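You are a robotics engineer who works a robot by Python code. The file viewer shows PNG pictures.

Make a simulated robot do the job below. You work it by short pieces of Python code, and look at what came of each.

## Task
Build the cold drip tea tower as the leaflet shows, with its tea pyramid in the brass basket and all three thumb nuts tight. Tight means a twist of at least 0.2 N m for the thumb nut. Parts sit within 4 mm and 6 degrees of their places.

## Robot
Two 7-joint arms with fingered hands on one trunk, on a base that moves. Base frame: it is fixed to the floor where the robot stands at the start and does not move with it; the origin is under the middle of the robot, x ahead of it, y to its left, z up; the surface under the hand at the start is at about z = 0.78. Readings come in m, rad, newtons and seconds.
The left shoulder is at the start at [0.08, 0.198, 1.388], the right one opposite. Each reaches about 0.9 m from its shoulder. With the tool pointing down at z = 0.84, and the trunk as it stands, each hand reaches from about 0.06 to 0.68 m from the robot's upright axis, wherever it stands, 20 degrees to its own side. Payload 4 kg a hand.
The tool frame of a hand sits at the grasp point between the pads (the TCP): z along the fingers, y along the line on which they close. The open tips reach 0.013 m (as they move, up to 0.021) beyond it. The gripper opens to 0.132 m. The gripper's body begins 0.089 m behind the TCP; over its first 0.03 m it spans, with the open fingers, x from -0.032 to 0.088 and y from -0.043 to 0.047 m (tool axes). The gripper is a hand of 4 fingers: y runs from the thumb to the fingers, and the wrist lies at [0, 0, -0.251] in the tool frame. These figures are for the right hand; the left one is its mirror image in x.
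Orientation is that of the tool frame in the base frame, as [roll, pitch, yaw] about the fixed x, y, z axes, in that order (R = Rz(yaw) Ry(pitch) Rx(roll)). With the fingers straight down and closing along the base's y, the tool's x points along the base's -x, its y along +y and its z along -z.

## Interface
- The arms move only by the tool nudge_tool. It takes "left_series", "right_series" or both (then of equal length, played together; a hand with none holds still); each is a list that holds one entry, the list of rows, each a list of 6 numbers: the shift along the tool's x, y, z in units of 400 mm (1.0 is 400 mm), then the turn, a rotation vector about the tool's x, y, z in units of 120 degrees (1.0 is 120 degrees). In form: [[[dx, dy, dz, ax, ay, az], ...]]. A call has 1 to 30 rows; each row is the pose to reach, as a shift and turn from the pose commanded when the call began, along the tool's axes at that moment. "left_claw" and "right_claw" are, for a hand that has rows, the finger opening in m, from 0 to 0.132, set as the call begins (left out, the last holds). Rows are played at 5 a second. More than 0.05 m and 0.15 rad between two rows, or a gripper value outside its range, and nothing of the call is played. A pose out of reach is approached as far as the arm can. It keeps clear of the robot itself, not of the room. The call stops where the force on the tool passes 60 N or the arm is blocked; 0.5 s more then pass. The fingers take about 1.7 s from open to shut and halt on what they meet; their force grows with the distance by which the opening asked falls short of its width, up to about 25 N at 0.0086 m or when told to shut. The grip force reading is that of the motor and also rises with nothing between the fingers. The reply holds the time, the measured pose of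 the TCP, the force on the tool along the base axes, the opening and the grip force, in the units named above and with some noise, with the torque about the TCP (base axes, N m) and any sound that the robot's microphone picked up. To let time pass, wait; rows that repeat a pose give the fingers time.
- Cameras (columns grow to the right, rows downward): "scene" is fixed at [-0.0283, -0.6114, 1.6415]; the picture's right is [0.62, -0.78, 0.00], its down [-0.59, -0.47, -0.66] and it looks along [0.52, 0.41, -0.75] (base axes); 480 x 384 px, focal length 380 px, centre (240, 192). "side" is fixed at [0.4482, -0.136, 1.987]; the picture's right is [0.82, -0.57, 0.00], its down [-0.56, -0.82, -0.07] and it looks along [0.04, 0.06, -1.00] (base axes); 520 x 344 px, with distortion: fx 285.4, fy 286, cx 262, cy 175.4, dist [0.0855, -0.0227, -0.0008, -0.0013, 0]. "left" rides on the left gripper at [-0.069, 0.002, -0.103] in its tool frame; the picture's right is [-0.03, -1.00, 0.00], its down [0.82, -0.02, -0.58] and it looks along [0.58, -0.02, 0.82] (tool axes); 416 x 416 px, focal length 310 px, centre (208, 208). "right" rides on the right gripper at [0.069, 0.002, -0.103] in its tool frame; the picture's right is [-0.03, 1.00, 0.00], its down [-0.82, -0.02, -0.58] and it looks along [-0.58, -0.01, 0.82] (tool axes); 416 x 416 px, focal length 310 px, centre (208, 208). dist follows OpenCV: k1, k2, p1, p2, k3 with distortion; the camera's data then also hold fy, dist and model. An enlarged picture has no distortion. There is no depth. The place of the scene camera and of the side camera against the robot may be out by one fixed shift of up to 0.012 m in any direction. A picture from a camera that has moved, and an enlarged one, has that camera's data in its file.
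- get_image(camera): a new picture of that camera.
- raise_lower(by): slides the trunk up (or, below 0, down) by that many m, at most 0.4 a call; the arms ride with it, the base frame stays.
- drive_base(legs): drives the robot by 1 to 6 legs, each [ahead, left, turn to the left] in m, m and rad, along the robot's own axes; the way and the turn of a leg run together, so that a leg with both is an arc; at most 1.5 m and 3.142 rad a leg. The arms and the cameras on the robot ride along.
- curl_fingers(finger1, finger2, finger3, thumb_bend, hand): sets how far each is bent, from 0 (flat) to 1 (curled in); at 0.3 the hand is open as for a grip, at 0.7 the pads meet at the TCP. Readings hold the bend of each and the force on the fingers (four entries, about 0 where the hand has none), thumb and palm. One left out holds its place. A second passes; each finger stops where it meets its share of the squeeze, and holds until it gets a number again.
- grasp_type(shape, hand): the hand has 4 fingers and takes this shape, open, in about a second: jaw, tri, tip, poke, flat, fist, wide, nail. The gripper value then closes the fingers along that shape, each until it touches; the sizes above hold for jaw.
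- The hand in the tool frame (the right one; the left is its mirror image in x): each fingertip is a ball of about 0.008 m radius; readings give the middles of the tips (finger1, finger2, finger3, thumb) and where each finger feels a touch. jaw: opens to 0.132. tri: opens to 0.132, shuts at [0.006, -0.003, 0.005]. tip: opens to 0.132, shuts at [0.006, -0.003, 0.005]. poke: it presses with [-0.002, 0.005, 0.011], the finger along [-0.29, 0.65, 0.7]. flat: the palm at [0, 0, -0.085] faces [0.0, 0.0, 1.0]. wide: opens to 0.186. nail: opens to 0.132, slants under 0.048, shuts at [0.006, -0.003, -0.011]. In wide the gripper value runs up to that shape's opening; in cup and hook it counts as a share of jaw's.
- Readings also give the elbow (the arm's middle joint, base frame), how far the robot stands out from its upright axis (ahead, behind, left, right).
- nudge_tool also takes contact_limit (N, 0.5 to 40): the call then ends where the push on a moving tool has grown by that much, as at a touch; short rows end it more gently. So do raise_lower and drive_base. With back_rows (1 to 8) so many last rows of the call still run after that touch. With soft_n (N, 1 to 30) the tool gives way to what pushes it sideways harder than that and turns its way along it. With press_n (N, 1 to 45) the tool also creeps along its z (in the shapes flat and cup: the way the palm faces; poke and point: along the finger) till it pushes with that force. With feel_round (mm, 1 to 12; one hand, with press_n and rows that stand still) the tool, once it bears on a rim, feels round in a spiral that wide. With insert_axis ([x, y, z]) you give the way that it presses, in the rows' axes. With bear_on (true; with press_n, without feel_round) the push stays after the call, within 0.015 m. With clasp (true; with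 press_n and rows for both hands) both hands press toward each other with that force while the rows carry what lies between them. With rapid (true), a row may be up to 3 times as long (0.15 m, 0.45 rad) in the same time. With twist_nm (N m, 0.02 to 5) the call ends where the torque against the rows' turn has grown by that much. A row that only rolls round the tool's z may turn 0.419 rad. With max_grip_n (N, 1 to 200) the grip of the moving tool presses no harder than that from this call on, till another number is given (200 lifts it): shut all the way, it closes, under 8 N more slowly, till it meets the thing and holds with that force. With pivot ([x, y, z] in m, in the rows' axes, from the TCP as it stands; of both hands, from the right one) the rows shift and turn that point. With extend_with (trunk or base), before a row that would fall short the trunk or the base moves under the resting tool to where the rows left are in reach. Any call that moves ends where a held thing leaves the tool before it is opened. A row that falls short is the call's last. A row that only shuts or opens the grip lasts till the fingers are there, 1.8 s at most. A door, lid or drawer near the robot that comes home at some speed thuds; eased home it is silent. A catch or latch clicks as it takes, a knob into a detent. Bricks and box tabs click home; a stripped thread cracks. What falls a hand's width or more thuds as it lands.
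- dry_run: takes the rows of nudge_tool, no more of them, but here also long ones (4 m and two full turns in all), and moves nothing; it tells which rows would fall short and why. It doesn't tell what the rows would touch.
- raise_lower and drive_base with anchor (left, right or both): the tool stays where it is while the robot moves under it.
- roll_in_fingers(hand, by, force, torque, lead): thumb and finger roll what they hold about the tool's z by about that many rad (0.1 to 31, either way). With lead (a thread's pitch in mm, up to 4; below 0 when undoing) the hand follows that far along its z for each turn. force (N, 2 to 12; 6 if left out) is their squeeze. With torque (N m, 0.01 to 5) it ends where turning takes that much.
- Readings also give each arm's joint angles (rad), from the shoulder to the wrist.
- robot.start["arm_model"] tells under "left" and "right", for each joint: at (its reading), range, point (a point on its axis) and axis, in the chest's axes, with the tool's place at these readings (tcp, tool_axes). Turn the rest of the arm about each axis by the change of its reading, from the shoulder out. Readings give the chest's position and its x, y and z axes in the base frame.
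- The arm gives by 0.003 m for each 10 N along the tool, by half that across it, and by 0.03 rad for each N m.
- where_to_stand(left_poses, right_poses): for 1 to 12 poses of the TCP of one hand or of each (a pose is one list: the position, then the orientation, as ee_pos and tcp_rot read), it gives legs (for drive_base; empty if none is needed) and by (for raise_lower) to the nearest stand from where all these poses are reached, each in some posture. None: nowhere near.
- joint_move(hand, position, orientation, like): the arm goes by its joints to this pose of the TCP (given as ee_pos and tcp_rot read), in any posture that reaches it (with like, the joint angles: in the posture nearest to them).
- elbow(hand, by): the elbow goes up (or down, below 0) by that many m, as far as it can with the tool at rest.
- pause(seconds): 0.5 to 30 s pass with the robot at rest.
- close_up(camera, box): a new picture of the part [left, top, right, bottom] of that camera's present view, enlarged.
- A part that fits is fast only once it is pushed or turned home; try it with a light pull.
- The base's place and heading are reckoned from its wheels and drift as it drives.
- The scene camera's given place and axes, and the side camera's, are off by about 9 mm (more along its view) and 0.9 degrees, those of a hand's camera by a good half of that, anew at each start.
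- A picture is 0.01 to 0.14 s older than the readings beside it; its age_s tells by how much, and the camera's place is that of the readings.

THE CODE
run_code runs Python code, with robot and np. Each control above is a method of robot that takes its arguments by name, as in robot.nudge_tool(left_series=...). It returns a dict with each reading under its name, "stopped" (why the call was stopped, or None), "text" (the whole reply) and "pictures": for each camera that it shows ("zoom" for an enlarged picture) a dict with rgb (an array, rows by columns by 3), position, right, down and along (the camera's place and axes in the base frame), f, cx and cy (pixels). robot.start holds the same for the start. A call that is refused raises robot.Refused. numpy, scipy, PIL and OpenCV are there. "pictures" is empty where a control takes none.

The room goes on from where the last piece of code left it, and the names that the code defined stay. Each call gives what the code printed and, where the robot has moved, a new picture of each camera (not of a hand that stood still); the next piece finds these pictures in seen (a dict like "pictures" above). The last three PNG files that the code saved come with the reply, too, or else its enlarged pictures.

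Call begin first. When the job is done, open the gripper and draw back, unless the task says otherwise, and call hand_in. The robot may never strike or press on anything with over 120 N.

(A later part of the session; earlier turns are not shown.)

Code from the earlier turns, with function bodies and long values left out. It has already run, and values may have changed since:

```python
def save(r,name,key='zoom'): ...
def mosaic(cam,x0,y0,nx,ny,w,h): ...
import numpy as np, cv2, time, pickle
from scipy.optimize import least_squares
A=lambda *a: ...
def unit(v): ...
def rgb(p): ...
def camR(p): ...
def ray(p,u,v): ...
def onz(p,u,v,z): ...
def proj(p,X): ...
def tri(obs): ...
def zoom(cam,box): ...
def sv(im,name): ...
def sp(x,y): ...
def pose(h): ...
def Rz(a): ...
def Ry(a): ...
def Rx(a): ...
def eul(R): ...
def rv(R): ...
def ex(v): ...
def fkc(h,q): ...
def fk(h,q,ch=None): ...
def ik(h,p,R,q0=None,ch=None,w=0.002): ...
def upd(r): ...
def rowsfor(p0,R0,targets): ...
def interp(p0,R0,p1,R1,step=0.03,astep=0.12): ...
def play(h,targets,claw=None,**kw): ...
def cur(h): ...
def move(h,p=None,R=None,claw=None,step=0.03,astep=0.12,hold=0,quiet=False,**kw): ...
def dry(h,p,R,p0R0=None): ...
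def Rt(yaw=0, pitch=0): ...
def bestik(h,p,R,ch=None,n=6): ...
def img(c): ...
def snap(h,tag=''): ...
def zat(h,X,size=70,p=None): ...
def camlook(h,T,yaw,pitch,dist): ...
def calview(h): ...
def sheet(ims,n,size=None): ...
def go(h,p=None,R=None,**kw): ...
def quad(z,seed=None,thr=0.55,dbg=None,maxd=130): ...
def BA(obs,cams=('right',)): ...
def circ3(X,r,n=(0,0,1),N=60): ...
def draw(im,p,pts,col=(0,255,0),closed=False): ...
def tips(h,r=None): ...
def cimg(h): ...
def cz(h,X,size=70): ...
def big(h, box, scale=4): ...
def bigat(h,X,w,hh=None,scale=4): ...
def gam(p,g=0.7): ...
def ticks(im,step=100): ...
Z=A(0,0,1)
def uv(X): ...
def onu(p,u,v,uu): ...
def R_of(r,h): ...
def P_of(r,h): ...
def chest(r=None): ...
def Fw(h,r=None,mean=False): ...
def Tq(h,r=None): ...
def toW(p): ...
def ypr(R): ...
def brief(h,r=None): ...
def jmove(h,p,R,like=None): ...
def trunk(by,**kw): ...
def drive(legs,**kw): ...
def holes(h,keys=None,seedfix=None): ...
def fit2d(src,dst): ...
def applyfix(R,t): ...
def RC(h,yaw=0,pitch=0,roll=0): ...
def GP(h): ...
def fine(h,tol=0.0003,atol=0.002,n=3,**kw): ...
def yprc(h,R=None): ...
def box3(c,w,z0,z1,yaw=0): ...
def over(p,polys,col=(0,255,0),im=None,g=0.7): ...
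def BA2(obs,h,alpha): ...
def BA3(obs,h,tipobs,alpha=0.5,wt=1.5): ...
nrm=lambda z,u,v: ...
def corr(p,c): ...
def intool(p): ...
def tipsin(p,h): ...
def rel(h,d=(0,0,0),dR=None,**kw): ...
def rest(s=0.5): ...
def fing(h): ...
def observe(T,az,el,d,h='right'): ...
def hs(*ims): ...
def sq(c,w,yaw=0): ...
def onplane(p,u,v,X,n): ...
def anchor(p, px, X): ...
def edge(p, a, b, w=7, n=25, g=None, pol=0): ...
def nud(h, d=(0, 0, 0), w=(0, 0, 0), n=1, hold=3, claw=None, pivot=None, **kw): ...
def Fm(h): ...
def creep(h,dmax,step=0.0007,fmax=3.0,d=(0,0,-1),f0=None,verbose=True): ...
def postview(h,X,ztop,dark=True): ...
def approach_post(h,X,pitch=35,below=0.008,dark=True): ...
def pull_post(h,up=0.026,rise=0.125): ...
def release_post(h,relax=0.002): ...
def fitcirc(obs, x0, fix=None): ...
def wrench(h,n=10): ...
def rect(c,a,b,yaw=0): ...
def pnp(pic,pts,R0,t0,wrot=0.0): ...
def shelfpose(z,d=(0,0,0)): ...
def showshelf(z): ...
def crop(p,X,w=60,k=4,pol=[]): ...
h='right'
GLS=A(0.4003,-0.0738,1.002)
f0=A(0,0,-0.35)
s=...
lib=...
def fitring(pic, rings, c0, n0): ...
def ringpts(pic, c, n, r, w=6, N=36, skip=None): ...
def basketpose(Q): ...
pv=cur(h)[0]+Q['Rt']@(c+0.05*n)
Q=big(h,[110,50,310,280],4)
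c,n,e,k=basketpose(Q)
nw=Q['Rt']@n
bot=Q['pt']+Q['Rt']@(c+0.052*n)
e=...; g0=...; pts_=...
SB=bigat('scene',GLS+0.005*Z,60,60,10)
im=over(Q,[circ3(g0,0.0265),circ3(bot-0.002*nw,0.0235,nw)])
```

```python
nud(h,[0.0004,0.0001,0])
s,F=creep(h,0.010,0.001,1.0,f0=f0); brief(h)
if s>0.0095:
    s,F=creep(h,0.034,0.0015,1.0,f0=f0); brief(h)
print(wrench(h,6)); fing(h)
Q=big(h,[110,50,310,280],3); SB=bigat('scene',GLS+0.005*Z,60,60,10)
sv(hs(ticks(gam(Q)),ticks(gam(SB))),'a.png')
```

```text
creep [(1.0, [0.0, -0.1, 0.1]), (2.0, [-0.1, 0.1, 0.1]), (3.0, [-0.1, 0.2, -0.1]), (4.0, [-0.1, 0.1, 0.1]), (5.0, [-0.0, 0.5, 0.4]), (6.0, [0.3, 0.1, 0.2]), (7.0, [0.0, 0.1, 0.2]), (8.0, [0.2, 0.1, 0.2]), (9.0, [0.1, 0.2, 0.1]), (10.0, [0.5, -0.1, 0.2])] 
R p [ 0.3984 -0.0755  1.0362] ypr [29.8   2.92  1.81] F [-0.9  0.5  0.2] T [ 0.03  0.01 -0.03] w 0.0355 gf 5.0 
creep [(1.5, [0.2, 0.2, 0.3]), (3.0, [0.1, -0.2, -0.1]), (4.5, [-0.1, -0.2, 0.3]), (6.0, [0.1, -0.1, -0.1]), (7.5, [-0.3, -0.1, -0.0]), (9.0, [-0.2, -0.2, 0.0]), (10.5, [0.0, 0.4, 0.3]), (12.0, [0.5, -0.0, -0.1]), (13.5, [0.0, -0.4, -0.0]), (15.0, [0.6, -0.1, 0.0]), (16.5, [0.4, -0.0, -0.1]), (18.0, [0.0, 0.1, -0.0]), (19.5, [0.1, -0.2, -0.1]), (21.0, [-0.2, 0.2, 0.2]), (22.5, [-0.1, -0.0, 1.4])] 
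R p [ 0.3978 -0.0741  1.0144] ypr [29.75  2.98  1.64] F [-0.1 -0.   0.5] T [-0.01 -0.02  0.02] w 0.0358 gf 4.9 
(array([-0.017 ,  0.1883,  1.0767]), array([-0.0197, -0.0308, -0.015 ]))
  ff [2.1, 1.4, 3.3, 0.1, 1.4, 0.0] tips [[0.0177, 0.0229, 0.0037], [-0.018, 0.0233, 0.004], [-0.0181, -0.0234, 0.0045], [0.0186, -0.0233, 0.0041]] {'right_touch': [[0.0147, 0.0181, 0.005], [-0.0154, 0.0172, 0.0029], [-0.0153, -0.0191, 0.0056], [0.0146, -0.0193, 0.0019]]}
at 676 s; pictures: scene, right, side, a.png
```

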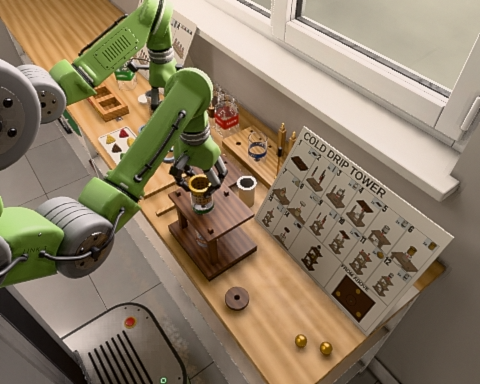

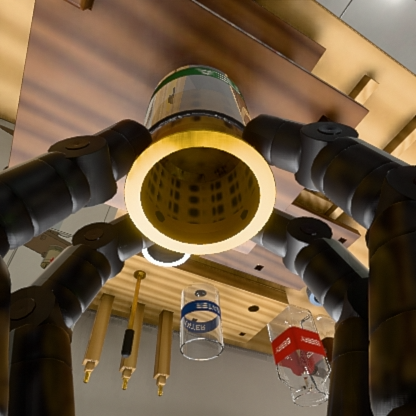

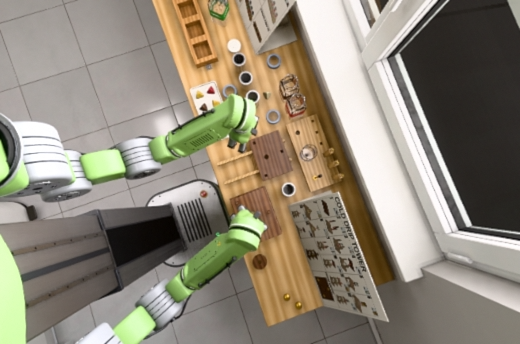

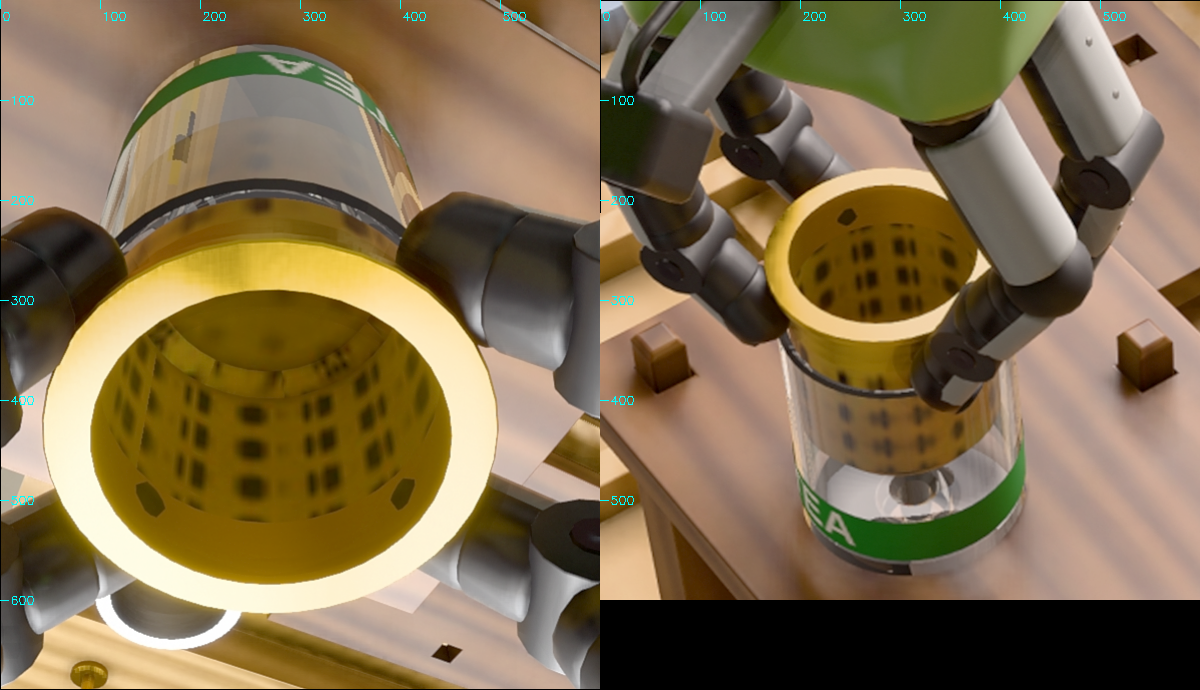

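```python
nud(h,[0,0,0.001])
r=nud(h,[0,0,0],claw=0.039,hold=4); fing(h); print(Fm(h))
s,F=creep(h,0.003,0.001,0.8,f0=f0)
r=nud(h,[0,0,0],claw=0.043,hold=4); fing(h); print(Fm(h))
r=nud(h,[0,0,0],claw=0.058,hold=4); fing(h); print(r['text'][-200:])
r=rel(h,[0,0,0.04],step=0.008,contact_limit=3); rest()
Q=big(h,[110,30,310,260],3); SB=bigat('scene',GLS+0.005*Z,60,60,10)
sv(hs(ticks(over(Q,[circ3(GLS+0.0025*Z,0.0267)])),ticks(gam(SB))),'a.png')
```

```text
ff [0.2, 0.1, 0.1, 0.0, 0.3, 0.0] tips [[0.0181, 0.0237, 0.0042], [-0.0184, 0.0239, 0.0045], [-0.0187, -0.0247, 0.0048], [0.0179, -0.0252, 0.0049]] {'right_touch': [None, None, None, [0.0146, -0.0213, -0.0006]]}
[-0.111  -0.1315 -0.13  ]
creep [(1.0, [0.4, -0.1, 0.4]), (2.0, [0.0, -0.3, 0.5]), (3.0, [-0.2, -0.8, 1.1])] 
  ff [0.1, 0.1, 0.0, 0.0, 0.3, 0.0] tips [[0.0184, 0.0266, 0.0037], [-0.0184, 0.0261, 0.0039], [-0.018, -0.0274, 0.0056], [0.0182, -0.0285, 0.0036]] {'right_touch': [None, None, None, [0.0152, -0.0229, 0.0041]]}
[ 0.0524 -0.3272 -0.14  ]
  ff [0.1, 0.0, 0.0, 0.0, 0.0, 0.0] tips [[0.0175, 0.037, 0.005], [-0.0177, 0.0372, 0.0055], [-0.0173, -0.0374, 0.0052], [0.0171, -0.0376, 0.0052]] {'right_touch': [None, None, None, [0.0152, -0.0229, 0.0041]]}
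, -0.248]
stands out: [0.548, 0.275, 0.275, 0.299]
chest position: [0.0022, -0.0006, 1.4336]
chest axes: [[0.9688, -0.2478, -0.0016], [0.2478, 0.9688, -0.0002], [0.0016, -0.0002, 1.0]]
stops so far: 1
R p [ 0.398  -0.0754  1.0519] ypr [29.98  2.92  1.81] F [ 0.7  0.6 -0.8] T [ 0.02 -0.01 -0.02] w 0.0578 gf 0.0
at 687 s; pictures: scene, right, side, a.png
```

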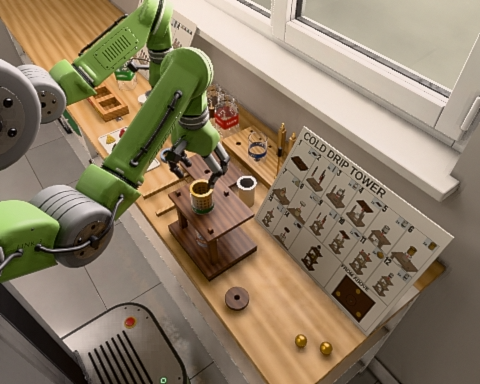

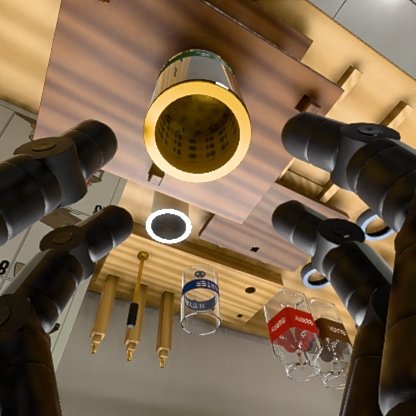

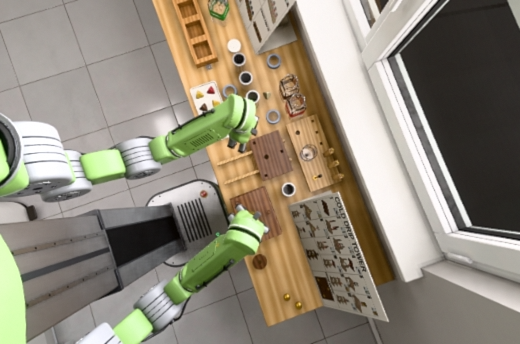

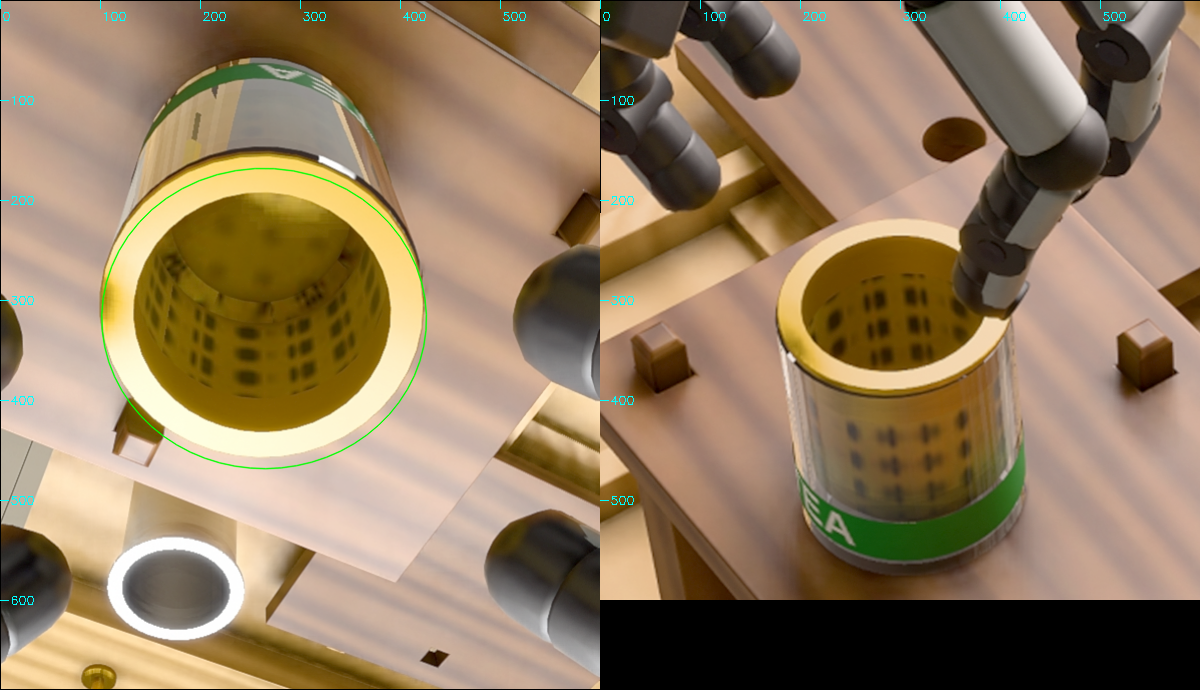

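```python
go('right',[0.40,-0.30,1.05],RC('right',10,0),quiet=True,max_grip_n=200); go('right',[0.31,-0.57,1.04],RC('right',-30,0))
h='left'
trunk(-0.08)
go(h,[0.60,0.30,0.97],RC(h,45,-5),claw=0.132); rest()
Y1=big(h,[20,20,400,330],3.2)
go(h,[0.58,0.46,0.97],RC(h,-80,-8),claw=0.132); rest()
Y2=big(h,[20,20,400,330],3.2)
sv(ticks(gam(Y1,0.8)),'a.png'); sv(ticks(gam(Y2,0.8)),'b.png')
```

```text
Traceback (most recent call last):
  File "code82", line 2, in <module>
    go('right',[0.40,-0.30,1.05],RC('right',10,0),quiet=True,max_grip_n=200); go('right',[0.31,-0.57,1.04],RC('right',-30,0))
    ~~^^^^^^^^^^^^^^^^^^^^^^^^^^^^^^^^^^^^^^^^^^^^^^^^^^^^^^^^^^^^^^^^^^^^^^
  File "code13", line 6, in go
    raise RuntimeError('DRY: '+t)
RuntimeError: DRY: right hand would fall short: row 4 (row 4: the arm would meet the robot's body; short by 0.022 m and 0.035 rad; another posture of the arm reaches the last pose; with extend_with the robot looks for a place from which the rows are in reach)
right fingertips at the last pose, as now bent (base frame): [[0.297, -0.349, 1.045], [0.333, -0.351, 1.045], [0.328, -0.425, 1.045], [0.292, -0.422, 1.045]]
at 687 s; pictures: scene, side
```

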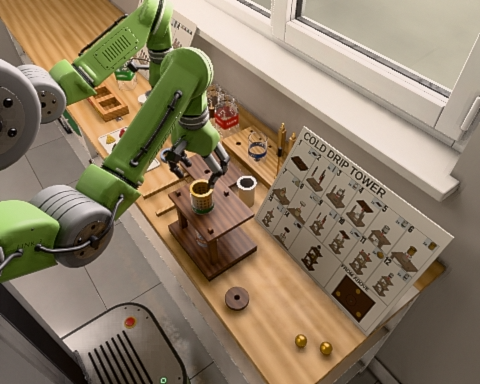

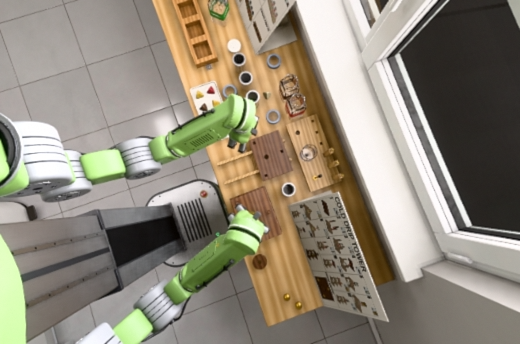

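```python
go('right',[0.46,-0.18,1.045],RC('right',20,0),quiet=True,max_grip_n=200); go('right',[0.46,-0.36,1.04],RC('right',0,0),quiet=True); go('right',[0.31,-0.57,1.04],RC('right',-30,0))
h='left'
trunk(-0.08)
go(h,[0.60,0.30,0.97],RC(h,45,-5),claw=0.132); rest()
Y1=big(h,[20,20,400,330],3.2)
go(h,[0.58,0.40,0.97],RC(h,0,-5),quiet=True)
go(h,[0.58,0.46,0.97],RC(h,-80,-8),claw=0.132); rest()
Y2=big(h,[20,20,400,330],3.2)
sv(ticks(gam(Y1,0.8)),'a.png'); sv(ticks(gam(Y2,0.8)),'b.png')
```

```text
R p [ 0.3105 -0.5705  1.0391] ypr [-29.74  -0.11   0.15] F [-0.3 -0.5  0.1] T [-0.   -0.02 -0.02] w 0.0578 gf 0.2 
chest [ 0.0018 -0.0023  1.3549] None
L p [0.602  0.2999 0.9735] ypr [-135.22    5.04   -0.03] F [0.7 0.6 0.1] T [0.04 0.01 0.  ] w 0.1311 gf 0.1 
L p [0.5768 0.4599 0.9685] ypr [99.93  7.68  0.32] F [-0.3 -0.6 -0.3] T [-0.01 -0.   -0.03] w 0.1311 gf 0.1
at 705 s; pictures: scene, right, left, side, a.png, b.png
```

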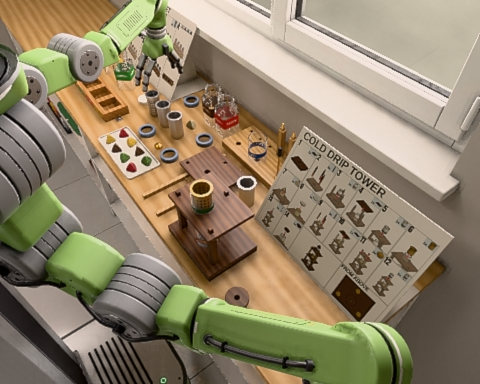

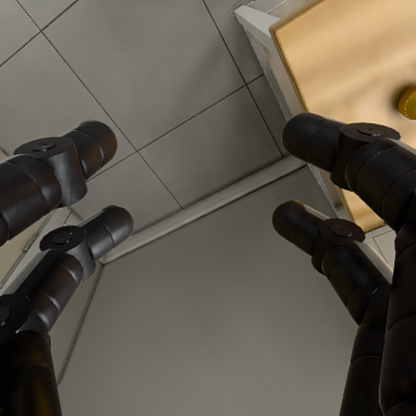

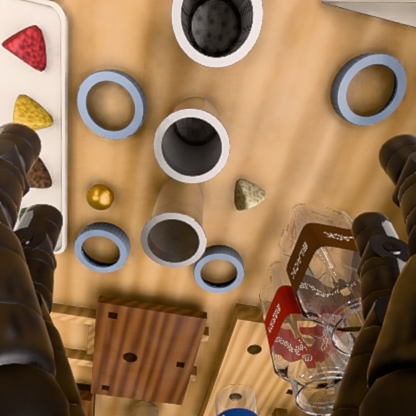

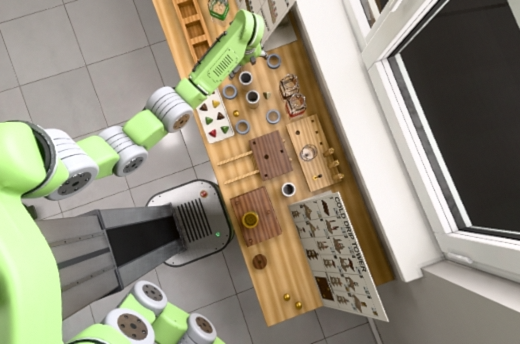

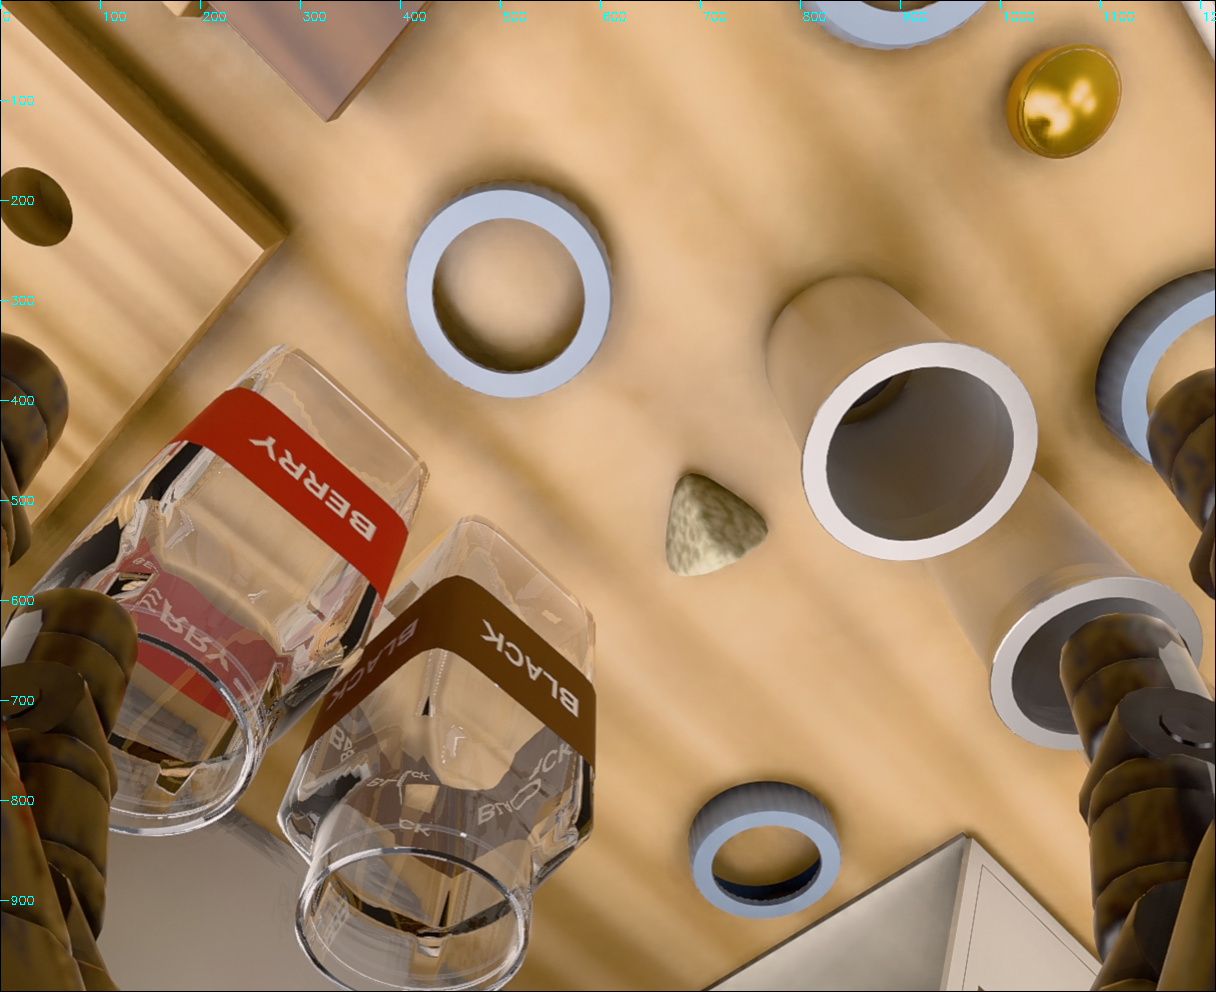

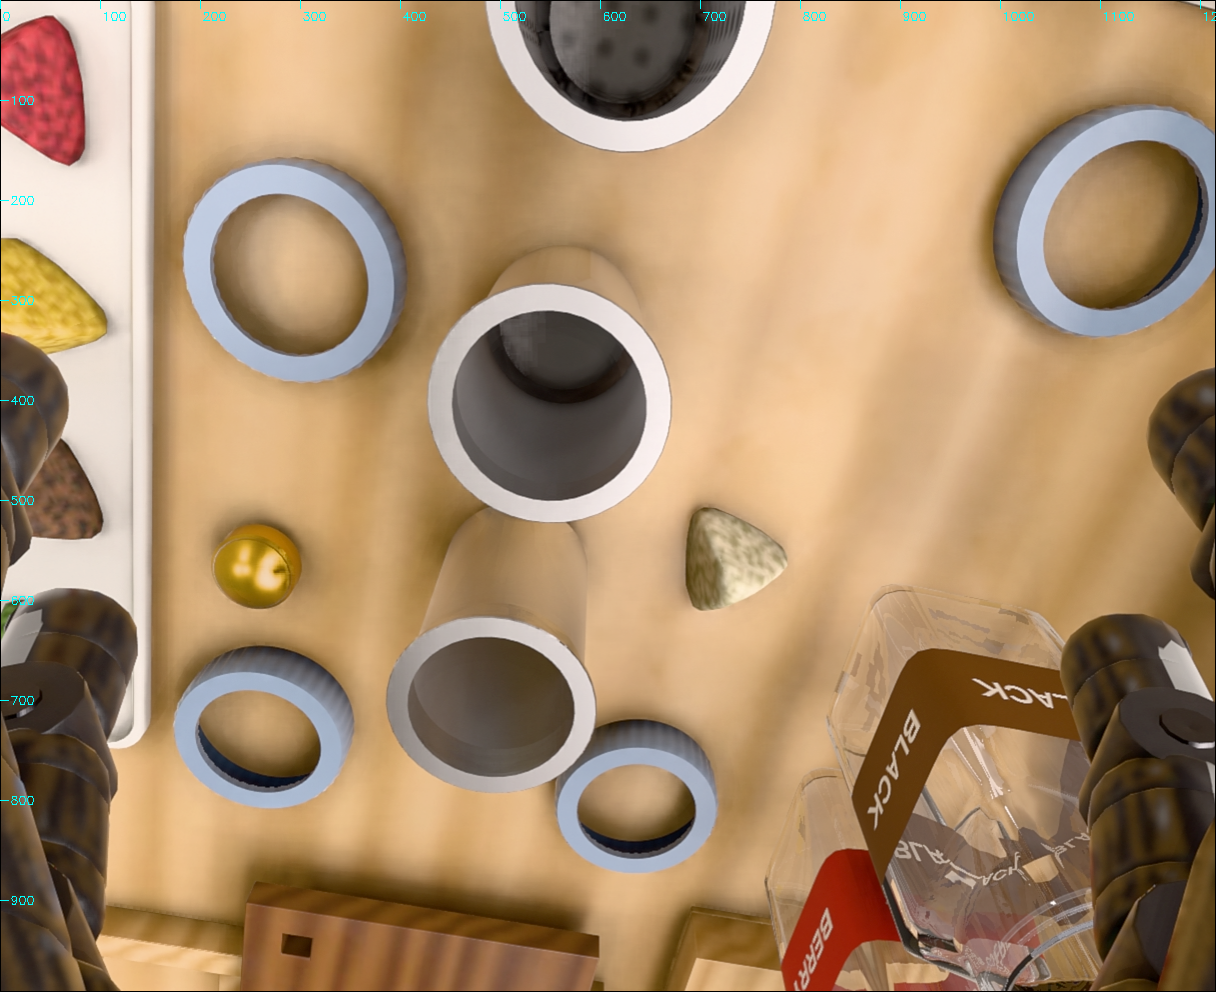

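```python
print('cup1',fitcirc([(Y1,[(803,470),(1038,435),(940,342),(905,560)]),(Y2,[(387,700),(596,710),(485,616),(500,793)])],[0.57,0.39,0.87,0.025]))
print('cup2',fitcirc([(Y1,[(990,685),(1120,576),(1070,749)]),(Y2,[(429,400),(672,403),(548,283),(552,522)])],[0.57,0.46,0.87,0.025]))
print('ring',fitcirc([(Y1,[(407,295),(610,297),(508,189),(510,398)]),(Y2,[(556,808),(715,808),(637,747),(635,872)])],[0.63,0.28,0.8,0.027]))
print('nut3',fitcirc([(Y1,[(1016,108),(1121,92),(1078,45),(1060,157)]),(Y2,[(213,570),(294,574),(252,534),(258,608)])],[0.48,0.35,0.795,0.0135]))
for a,b in [((690,474),(705,610)),((767,530),(708,508)),((675,572),(787,560))]: print('corner',tri([(Y1,*a),(Y2,*b)]))
print('apex?',tri([(Y1,718,545),(Y2,717,575)]))
for n,px in [('black c1',(470,516)),('black c2',(595,620)),('berry c1',(285,345)),('berry c2',(430,468))]: print(n,onz(Y1,*px,0.786))
print('black neck',fitcirc([(Y1,[(295,925),(532,915),(420,846)])],[0.72,0.37,0.92,0.024],{2:0.92}))
Sp=bigat('scene',A(0.636,0.379,0.8),40,40,12)
sv(ticks(gam(Sp)),'a.png')
```

```text
cup1 (array([0.567 , 0.3685, 0.8702, 0.0266]), np.float64(0.59))
cup2 (array([0.5672, 0.4484, 0.87  , 0.0268]), np.float64(0.49))
ring (array([0.6256, 0.2861, 0.7973, 0.0288]), np.float64(0.99))
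nut3 (array([0.4837, 0.3527, 0.7932, 0.0132]), np.float64(1.02))
corner (array([0.6289, 0.3663, 0.786 ]), [0.002, 0.002])
corner (array([0.6227, 0.4007, 0.7823]), [0.0005, 0.0005])
corner (array([0.6533, 0.3896, 0.7861]), [0.0008, 0.0008])
apex? (array([0.6308, 0.3855, 0.8   ]), [0.0024, 0.0024])
black c1 [0.6894 0.3272 0.786 ]
black c2 [0.6872 0.3847 0.786 ]
berry c1 [0.6881 0.2501 0.786 ]
berry c2 [0.6862 0.3068 0.786 ]
black neck (array([0.7217, 0.3609, 0.92  , 0.0285]), np.float64(0.0))
at 705 s; pictures: a.png
```

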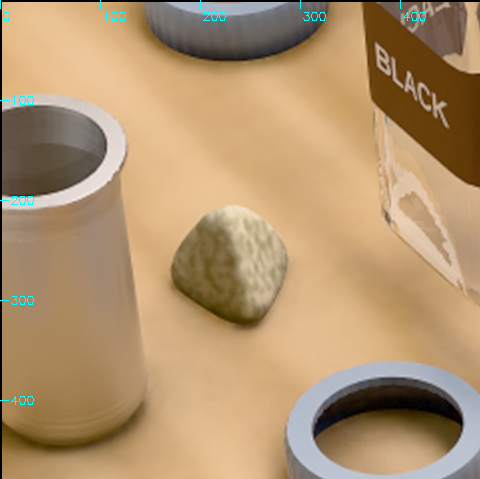

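```python
go(h,[0.58,0.40,0.97],RC(h,-30,0),claw=0.04,quiet=True)
go(h,[0.52,0.15,0.95],RC(h,-145,0)); rest()
ph,Rh=pose(h)
Sa=bigat('scene',ph+0.08*Z,80,90,7); Sb=bigat('side',ph+0.08*Z,80,80,7)
def tbox(x0,x1,y0,y1,z0,z1): return [ph+q@Rh.T for q in box3(A((x0+x1)/2,(y0+y1)/2,0),[x1-x0,y1-y0],z0,z1)]
pol=tbox(-0.088,0.032,-0.043,0.047,-0.119,-0.089)
sv(hs(ticks(over(Sa,pol)),ticks(over(Sb,pol))),'a.png')
```

```text
L p [0.5177 0.1483 0.9489] ypr [35.19  0.11  0.21] F [ 0.2 -0.6 -0.8] T [-0.    0.01  0.03] w 0.0412 gf 0.1
at 712 s; pictures: scene, left, side, a.png
```

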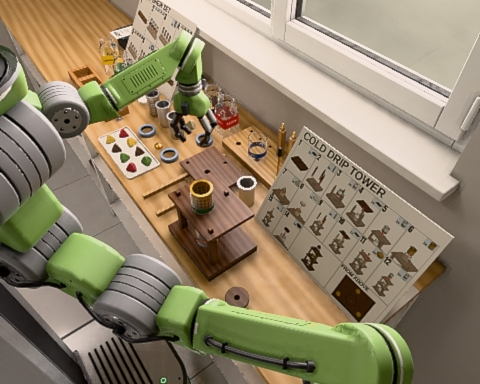

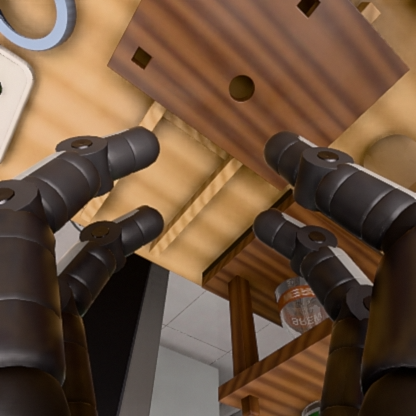

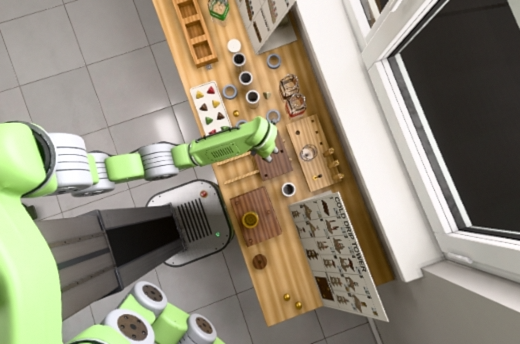

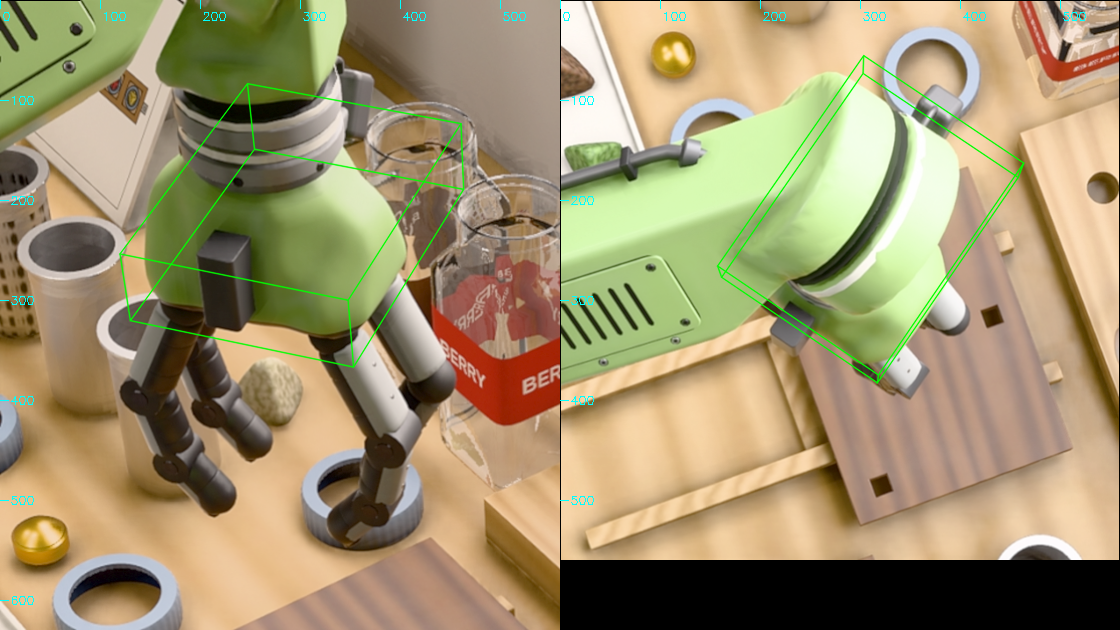

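```python
go(h,[0.58,0.33,1.0],RC(h,-60,0),claw=0.046,quiet=True); go(h,[0.62,0.384,1.02],RC(h,0,4),quiet=True)
trunk(-0.075); brief(h); brief('right')
PY=A(0.631,0.384,0.7925); Rpy=RC(h,0,4)
go(h,PY+0.12*Z-Rpy@GP(h),Rpy)
r=go(h,PY+0.04*Z-Rpy@GP(h),Rpy,step=0.012,contact_limit=2.5); rest()
Q=big(h,[60,0,360,290],3)
G=Q['pt']+Q['Rt']@GP(h); print(G)
pol=[A([[0.6289,0.3663,0.786],[0.6227,0.4007,0.786],[0.6533,0.3896,0.786],[0.6289,0.3663,0.786]])]+[circ3(A(T_[0],T_[1],0.7925),0.008) for T_ in tipsin(Q,h)]
sv(ticks(over(Q,pol,g=0.7)),'a.png'); Y3=Q
```

```text
chest [ 0.0021 -0.0009  1.2905] None
L p [0.6185 0.3831 0.9452] ypr [-179.91   -4.18   -0.03] F [ 0.1 -0.9  0.3] T [-0.04  0.02  0.  ] w 0.0467 gf 0.0 
R p [ 0.3088 -0.57    0.8864] ypr [-29.74  -0.06  -0.21] F [0.4 0.  0.7] T [-0.02  0.03 -0.01] w 0.0578 gf 0.1 
L p [0.6478 0.3842 0.9179] ypr [179.98  -3.78   0.03] F [-0.7  1.  -0.3] T [ 0.01 -0.01  0.01] w 0.0467 gf 0.1 
L p [0.6497 0.3833 0.8375] ypr [179.98  -3.72   0.21] F [-0.1 -0.   0.3] T [-0.   -0.02  0.02] w 0.0467 gf 0.1 
[0.6311 0.3835 0.8318]
at 724 s; pictures: scene, right, left, side, a.png
```

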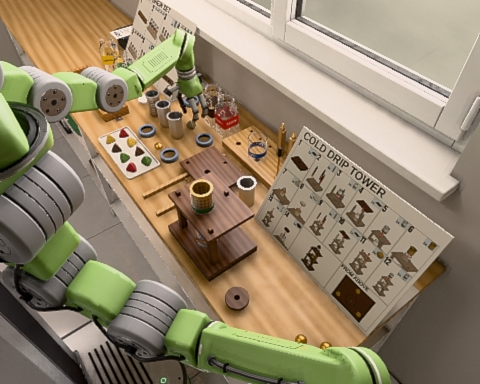

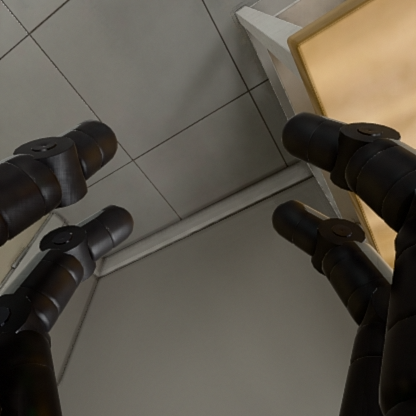

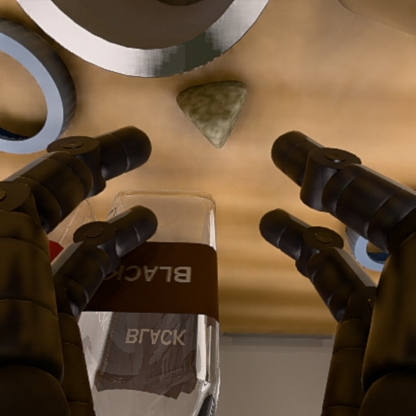

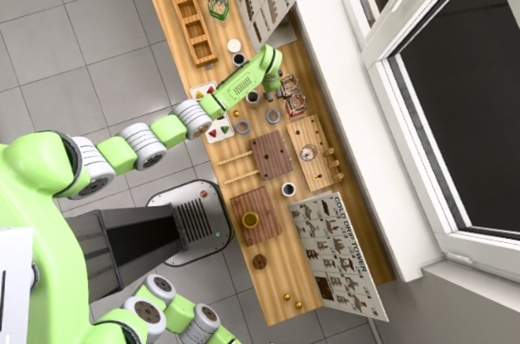

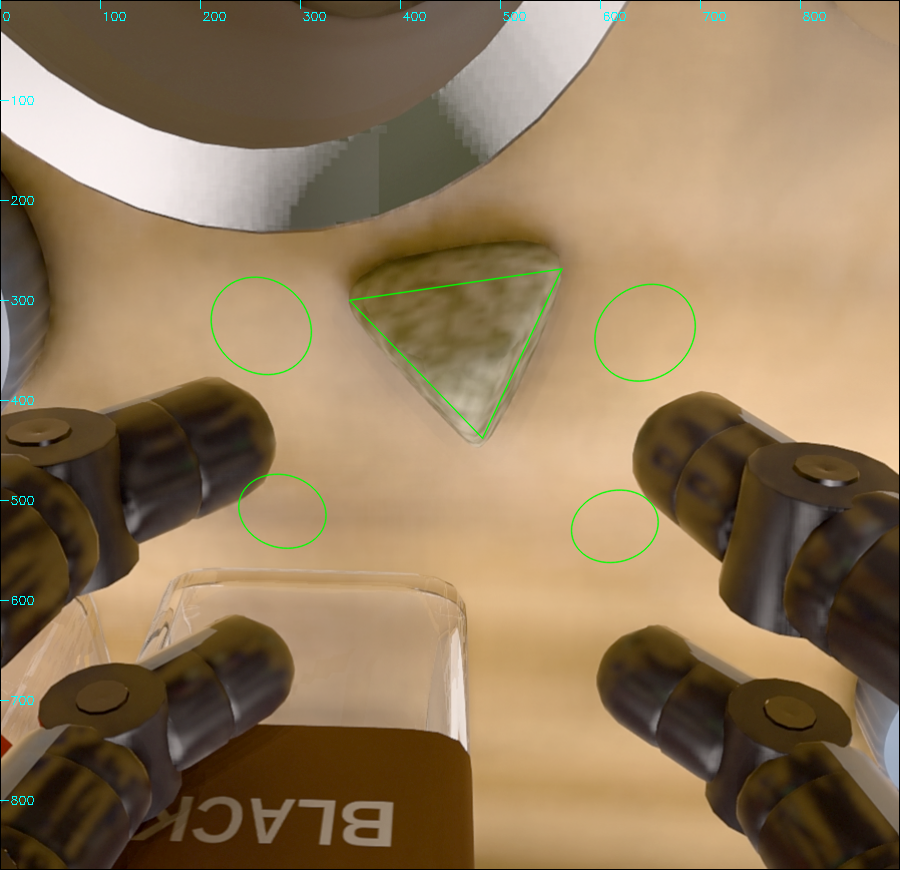

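```python
nud(h,[-0.0012,0.0005,0])
r=rel(h,[0,0,-0.033],step=0.005,contact_limit=2.5)
s,F=creep(h,0.010,0.001,0.8); nud(h,[0,0,0.0015]); rest(); Q=cimg(h); print(Q['pt']+Q['Rt']@GP(h)); fing(h)
r=move(h,claw=0.005,hold=10,max_grip_n=4); fing(h)
Qa=big(h,[120,60,300,240],3.5)
r=rel(h,[0,0,0.012],step=0.003); rest(); fing(h)
Qb=big(h,[120,60,300,240],3.5)
sv(hs(gam(Qa,0.6),gam(Qb,0.6)),'a.png')
```

```text
L p [0.6474 0.3832 0.8047] ypr [-179.91   -3.9    -0.03] F [ 0.2 -0.3  0.1] T [ 0.   -0.01  0.  ] w 0.0467 gf 0.1 
creep [(1.0, [0.2, 0.4, -0.1]), (2.0, [-0.1, -0.1, 0.3]), (3.0, [0.2, 0.2, -0.4]), (4.0, [-0.2, -0.1, 0.1]), (5.0, [0.2, -0.2, 0.2]), (6.0, [-0.0, -0.2, -0.1]), (7.0, [-0.1, -0.0, -0.3]), (8.0, [0.0, -0.0, 0.2]), (9.0, [0.1, -0.2, 1.0])] 
[0.6291 0.3836 0.7907]
  ff [0.0, 0.0, 0.0, 0.0, 0.0, 0.0] tips [[-0.0177, 0.0309, 0.0049], [0.0172, 0.0303, 0.0053], [0.0184, -0.0313, 0.0052], [-0.0186, -0.0308, 0.0053]] {'left_touch': [[-0.0228, 0.0315, 0.0143], None, None, None]}
L p [0.6474 0.3826 0.7982] ypr [179.98  -3.78   0.03] F [-0.3  0.5  2.8] T [-0.02  0.04  0.01] w 0.0199 gf 4.5 
  ff [5.2, 0.1, 0.0, 0.0, 5.0, 0.1] tips [[-0.0178, 0.0202, 0.006], [0.0176, 0.0091, 0.0027], [0.018, -0.0102, 0.0031], [-0.018, -0.02, 0.0051]] {'left_touch': [[-0.0198, 0.0148, 0.0086], None, None, [-0.019, -0.0145, 0.0072]]}
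L p [0.646  0.3833 0.8025] ypr [179.98  -3.95   0.03] F [ 0.3  0.1 -0.3] T [-0.02 -0.   -0.01] w 0.0074 gf 3.3 STOP stopped in row 4 (left hand): the held thing left the tool; the commanded pose is now the measured one
  ff [0.0, 0.0, 0.0, 0.0, 0.1, 0.1] tips [[-0.0182, 0.0057, 0.0029], [0.0174, 0.0069, 0.0035], [0.0177, -0.0067, 0.004], [-0.0176, -0.0069, 0.0044]] {'left_touch': [[-0.0198, 0.0148, 0.0086], None, None, [-0.019, -0.0145, 0.0072]]}
at 742 s; pictures: scene, left, side, a.png
```

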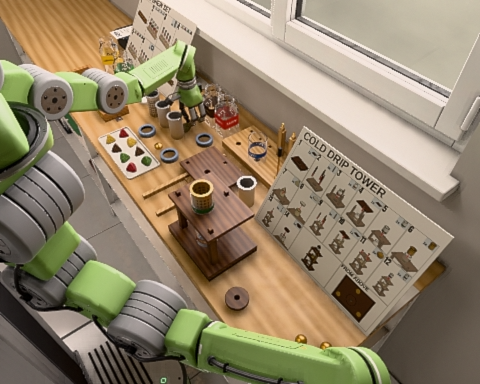

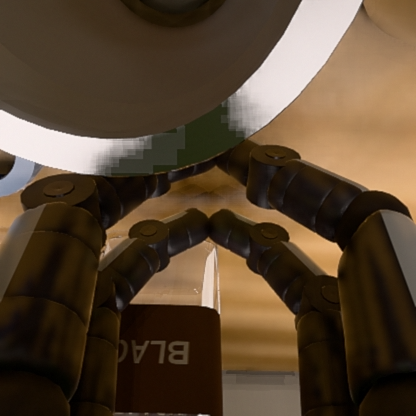

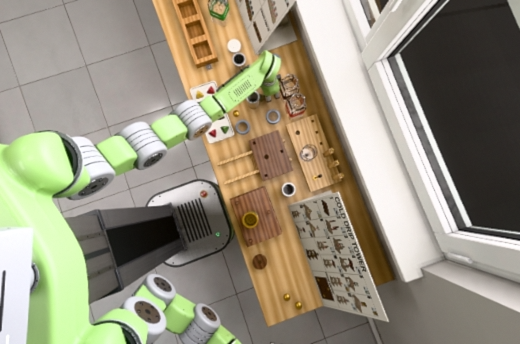

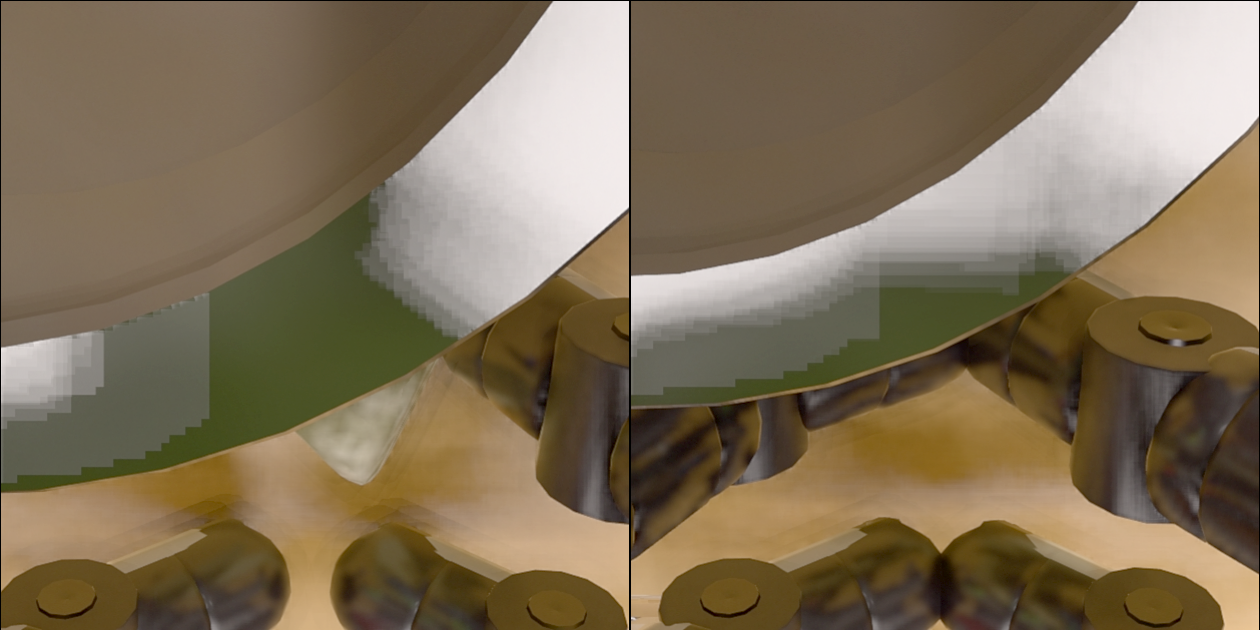

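```python
r=rel(h,[0.003,0,0.05],step=0.008,contact_limit=3); move(h,claw=0.06,hold=2,quiet=True)
go(h,[0.665,0.40,0.93],RC(h,0,-3)); rest()
Y4=big(h,[60,0,360,230],3.5); Sp=bigat('scene',A(0.626,0.385,0.8),50,50,10)
sv(hs(ticks(gam(Y4)),ticks(gam(Sp))),'a.png')
```

```text
L p [0.6486 0.3827 0.853 ] ypr [179.98  -3.95   0.03] F [-0.9 -0.1 -0.7] T [ 0.04 -0.01 -0.03] w 0.003 gf 0.0 
L p [0.6642 0.4004 0.9307] ypr [-179.97    2.86    0.21] F [-0.7 -0.1  0.6] T [0.02 0.   0.01] w 0.0594 gf 0.2
at 747 s; pictures: scene, left, side, a.png
```

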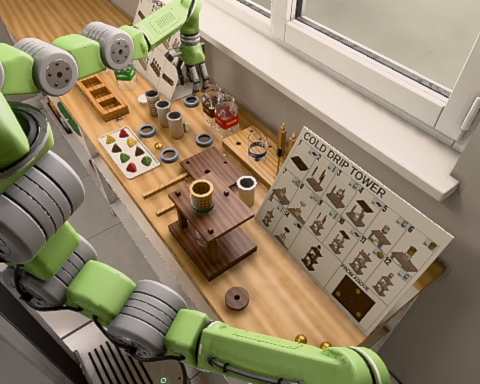

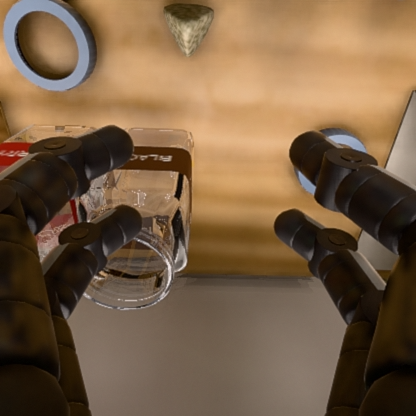

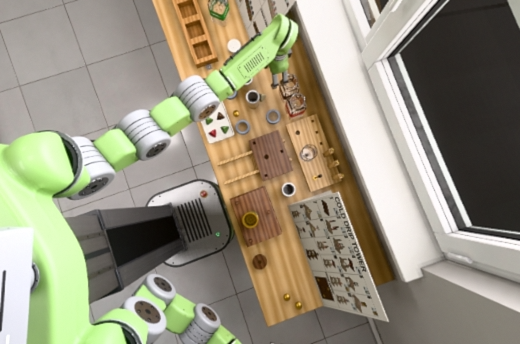

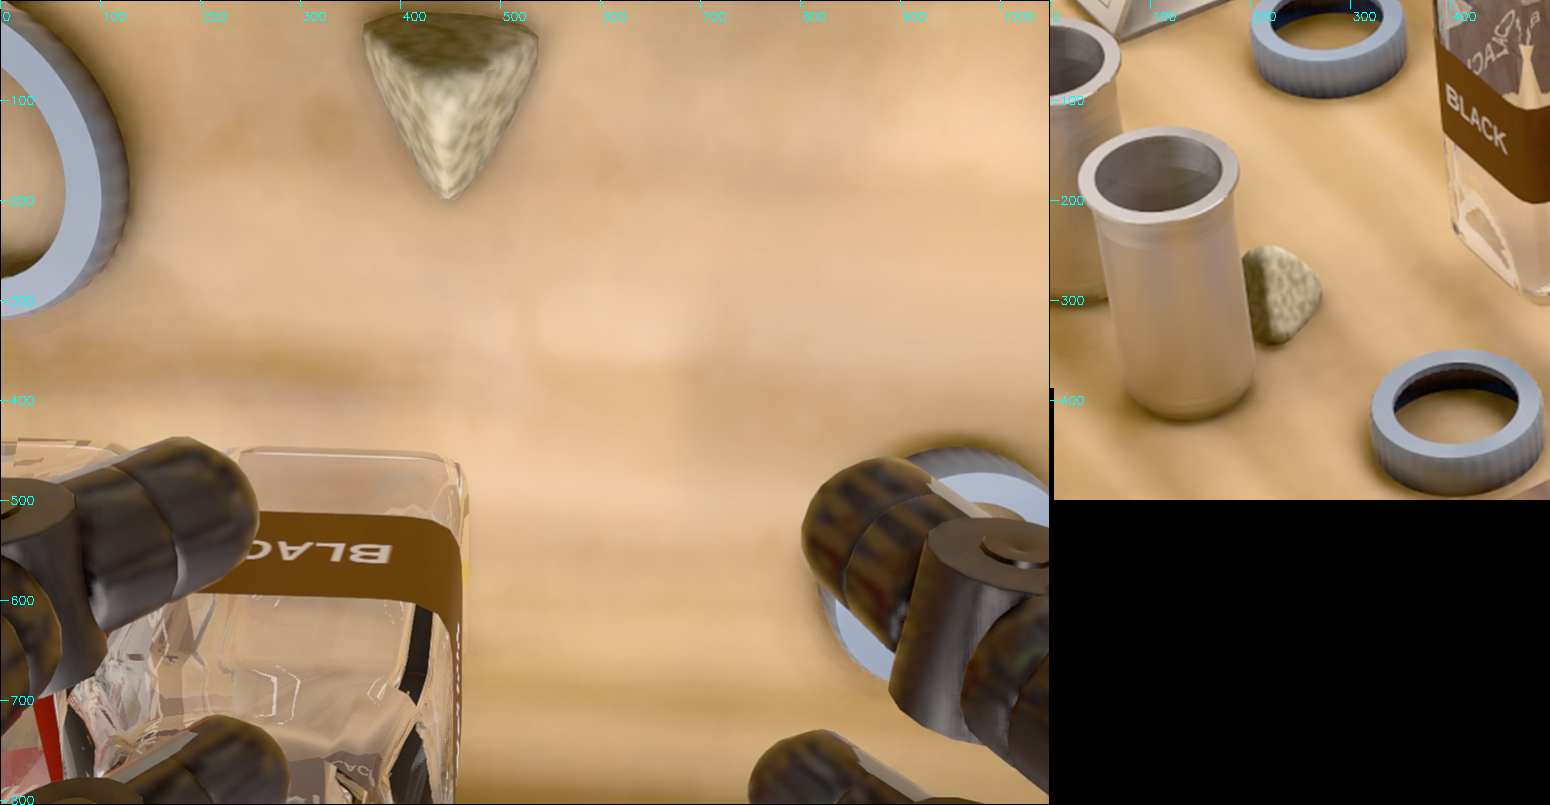

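```python
for px in [(365,30),(537,40),(448,198)]: print(onz(Y4,*px,0.786))
go(h,[0.62,0.30,0.97],RC(h,45,5),quiet=True); go(h,[0.59,0.24,0.93],RC(h,88,25),quiet=True)
upd(robot.grasp_type(shape='nail',hand=h)); move(h,claw=0.044,hold=3,quiet=True)
go(h,[0.59,0.235,0.85],RC(h,84,38),step=0.012,contact_limit=3); rest(); fing(h)
Y5=bigat(h,A(0.613,0.383,0.795),70,70,8)
Y6=big(h,[60,100,360,290],3)
sv(hs(ticks(gam(Y5)),gam(Y6,0.5)),'a.png')
```

```text
[0.6001 0.3677 0.786 ]
[0.6007 0.4017 0.786 ]
[0.6296 0.3839 0.786 ]
L p [0.5924 0.2339 0.8526] ypr [-95.8  -37.99   0.09] F [-0.3  0.7  0.2] T [-0.01  0.01  0.02] w 0.0424 gf 0.0 
  ff [0.0, 0.0, 0.0, 0.0, 0.0, 0.0] tips [[-0.0172, 0.0303, -0.0102], [0.0176, 0.0292, -0.0111], [0.0179, -0.0304, -0.0111], [-0.0183, -0.0301, -0.0108]] {'left_touch': [None, [0.026, 0.0402, 0.0065], None, None]}
at 760 s; pictures: scene, left, side, a.png
```

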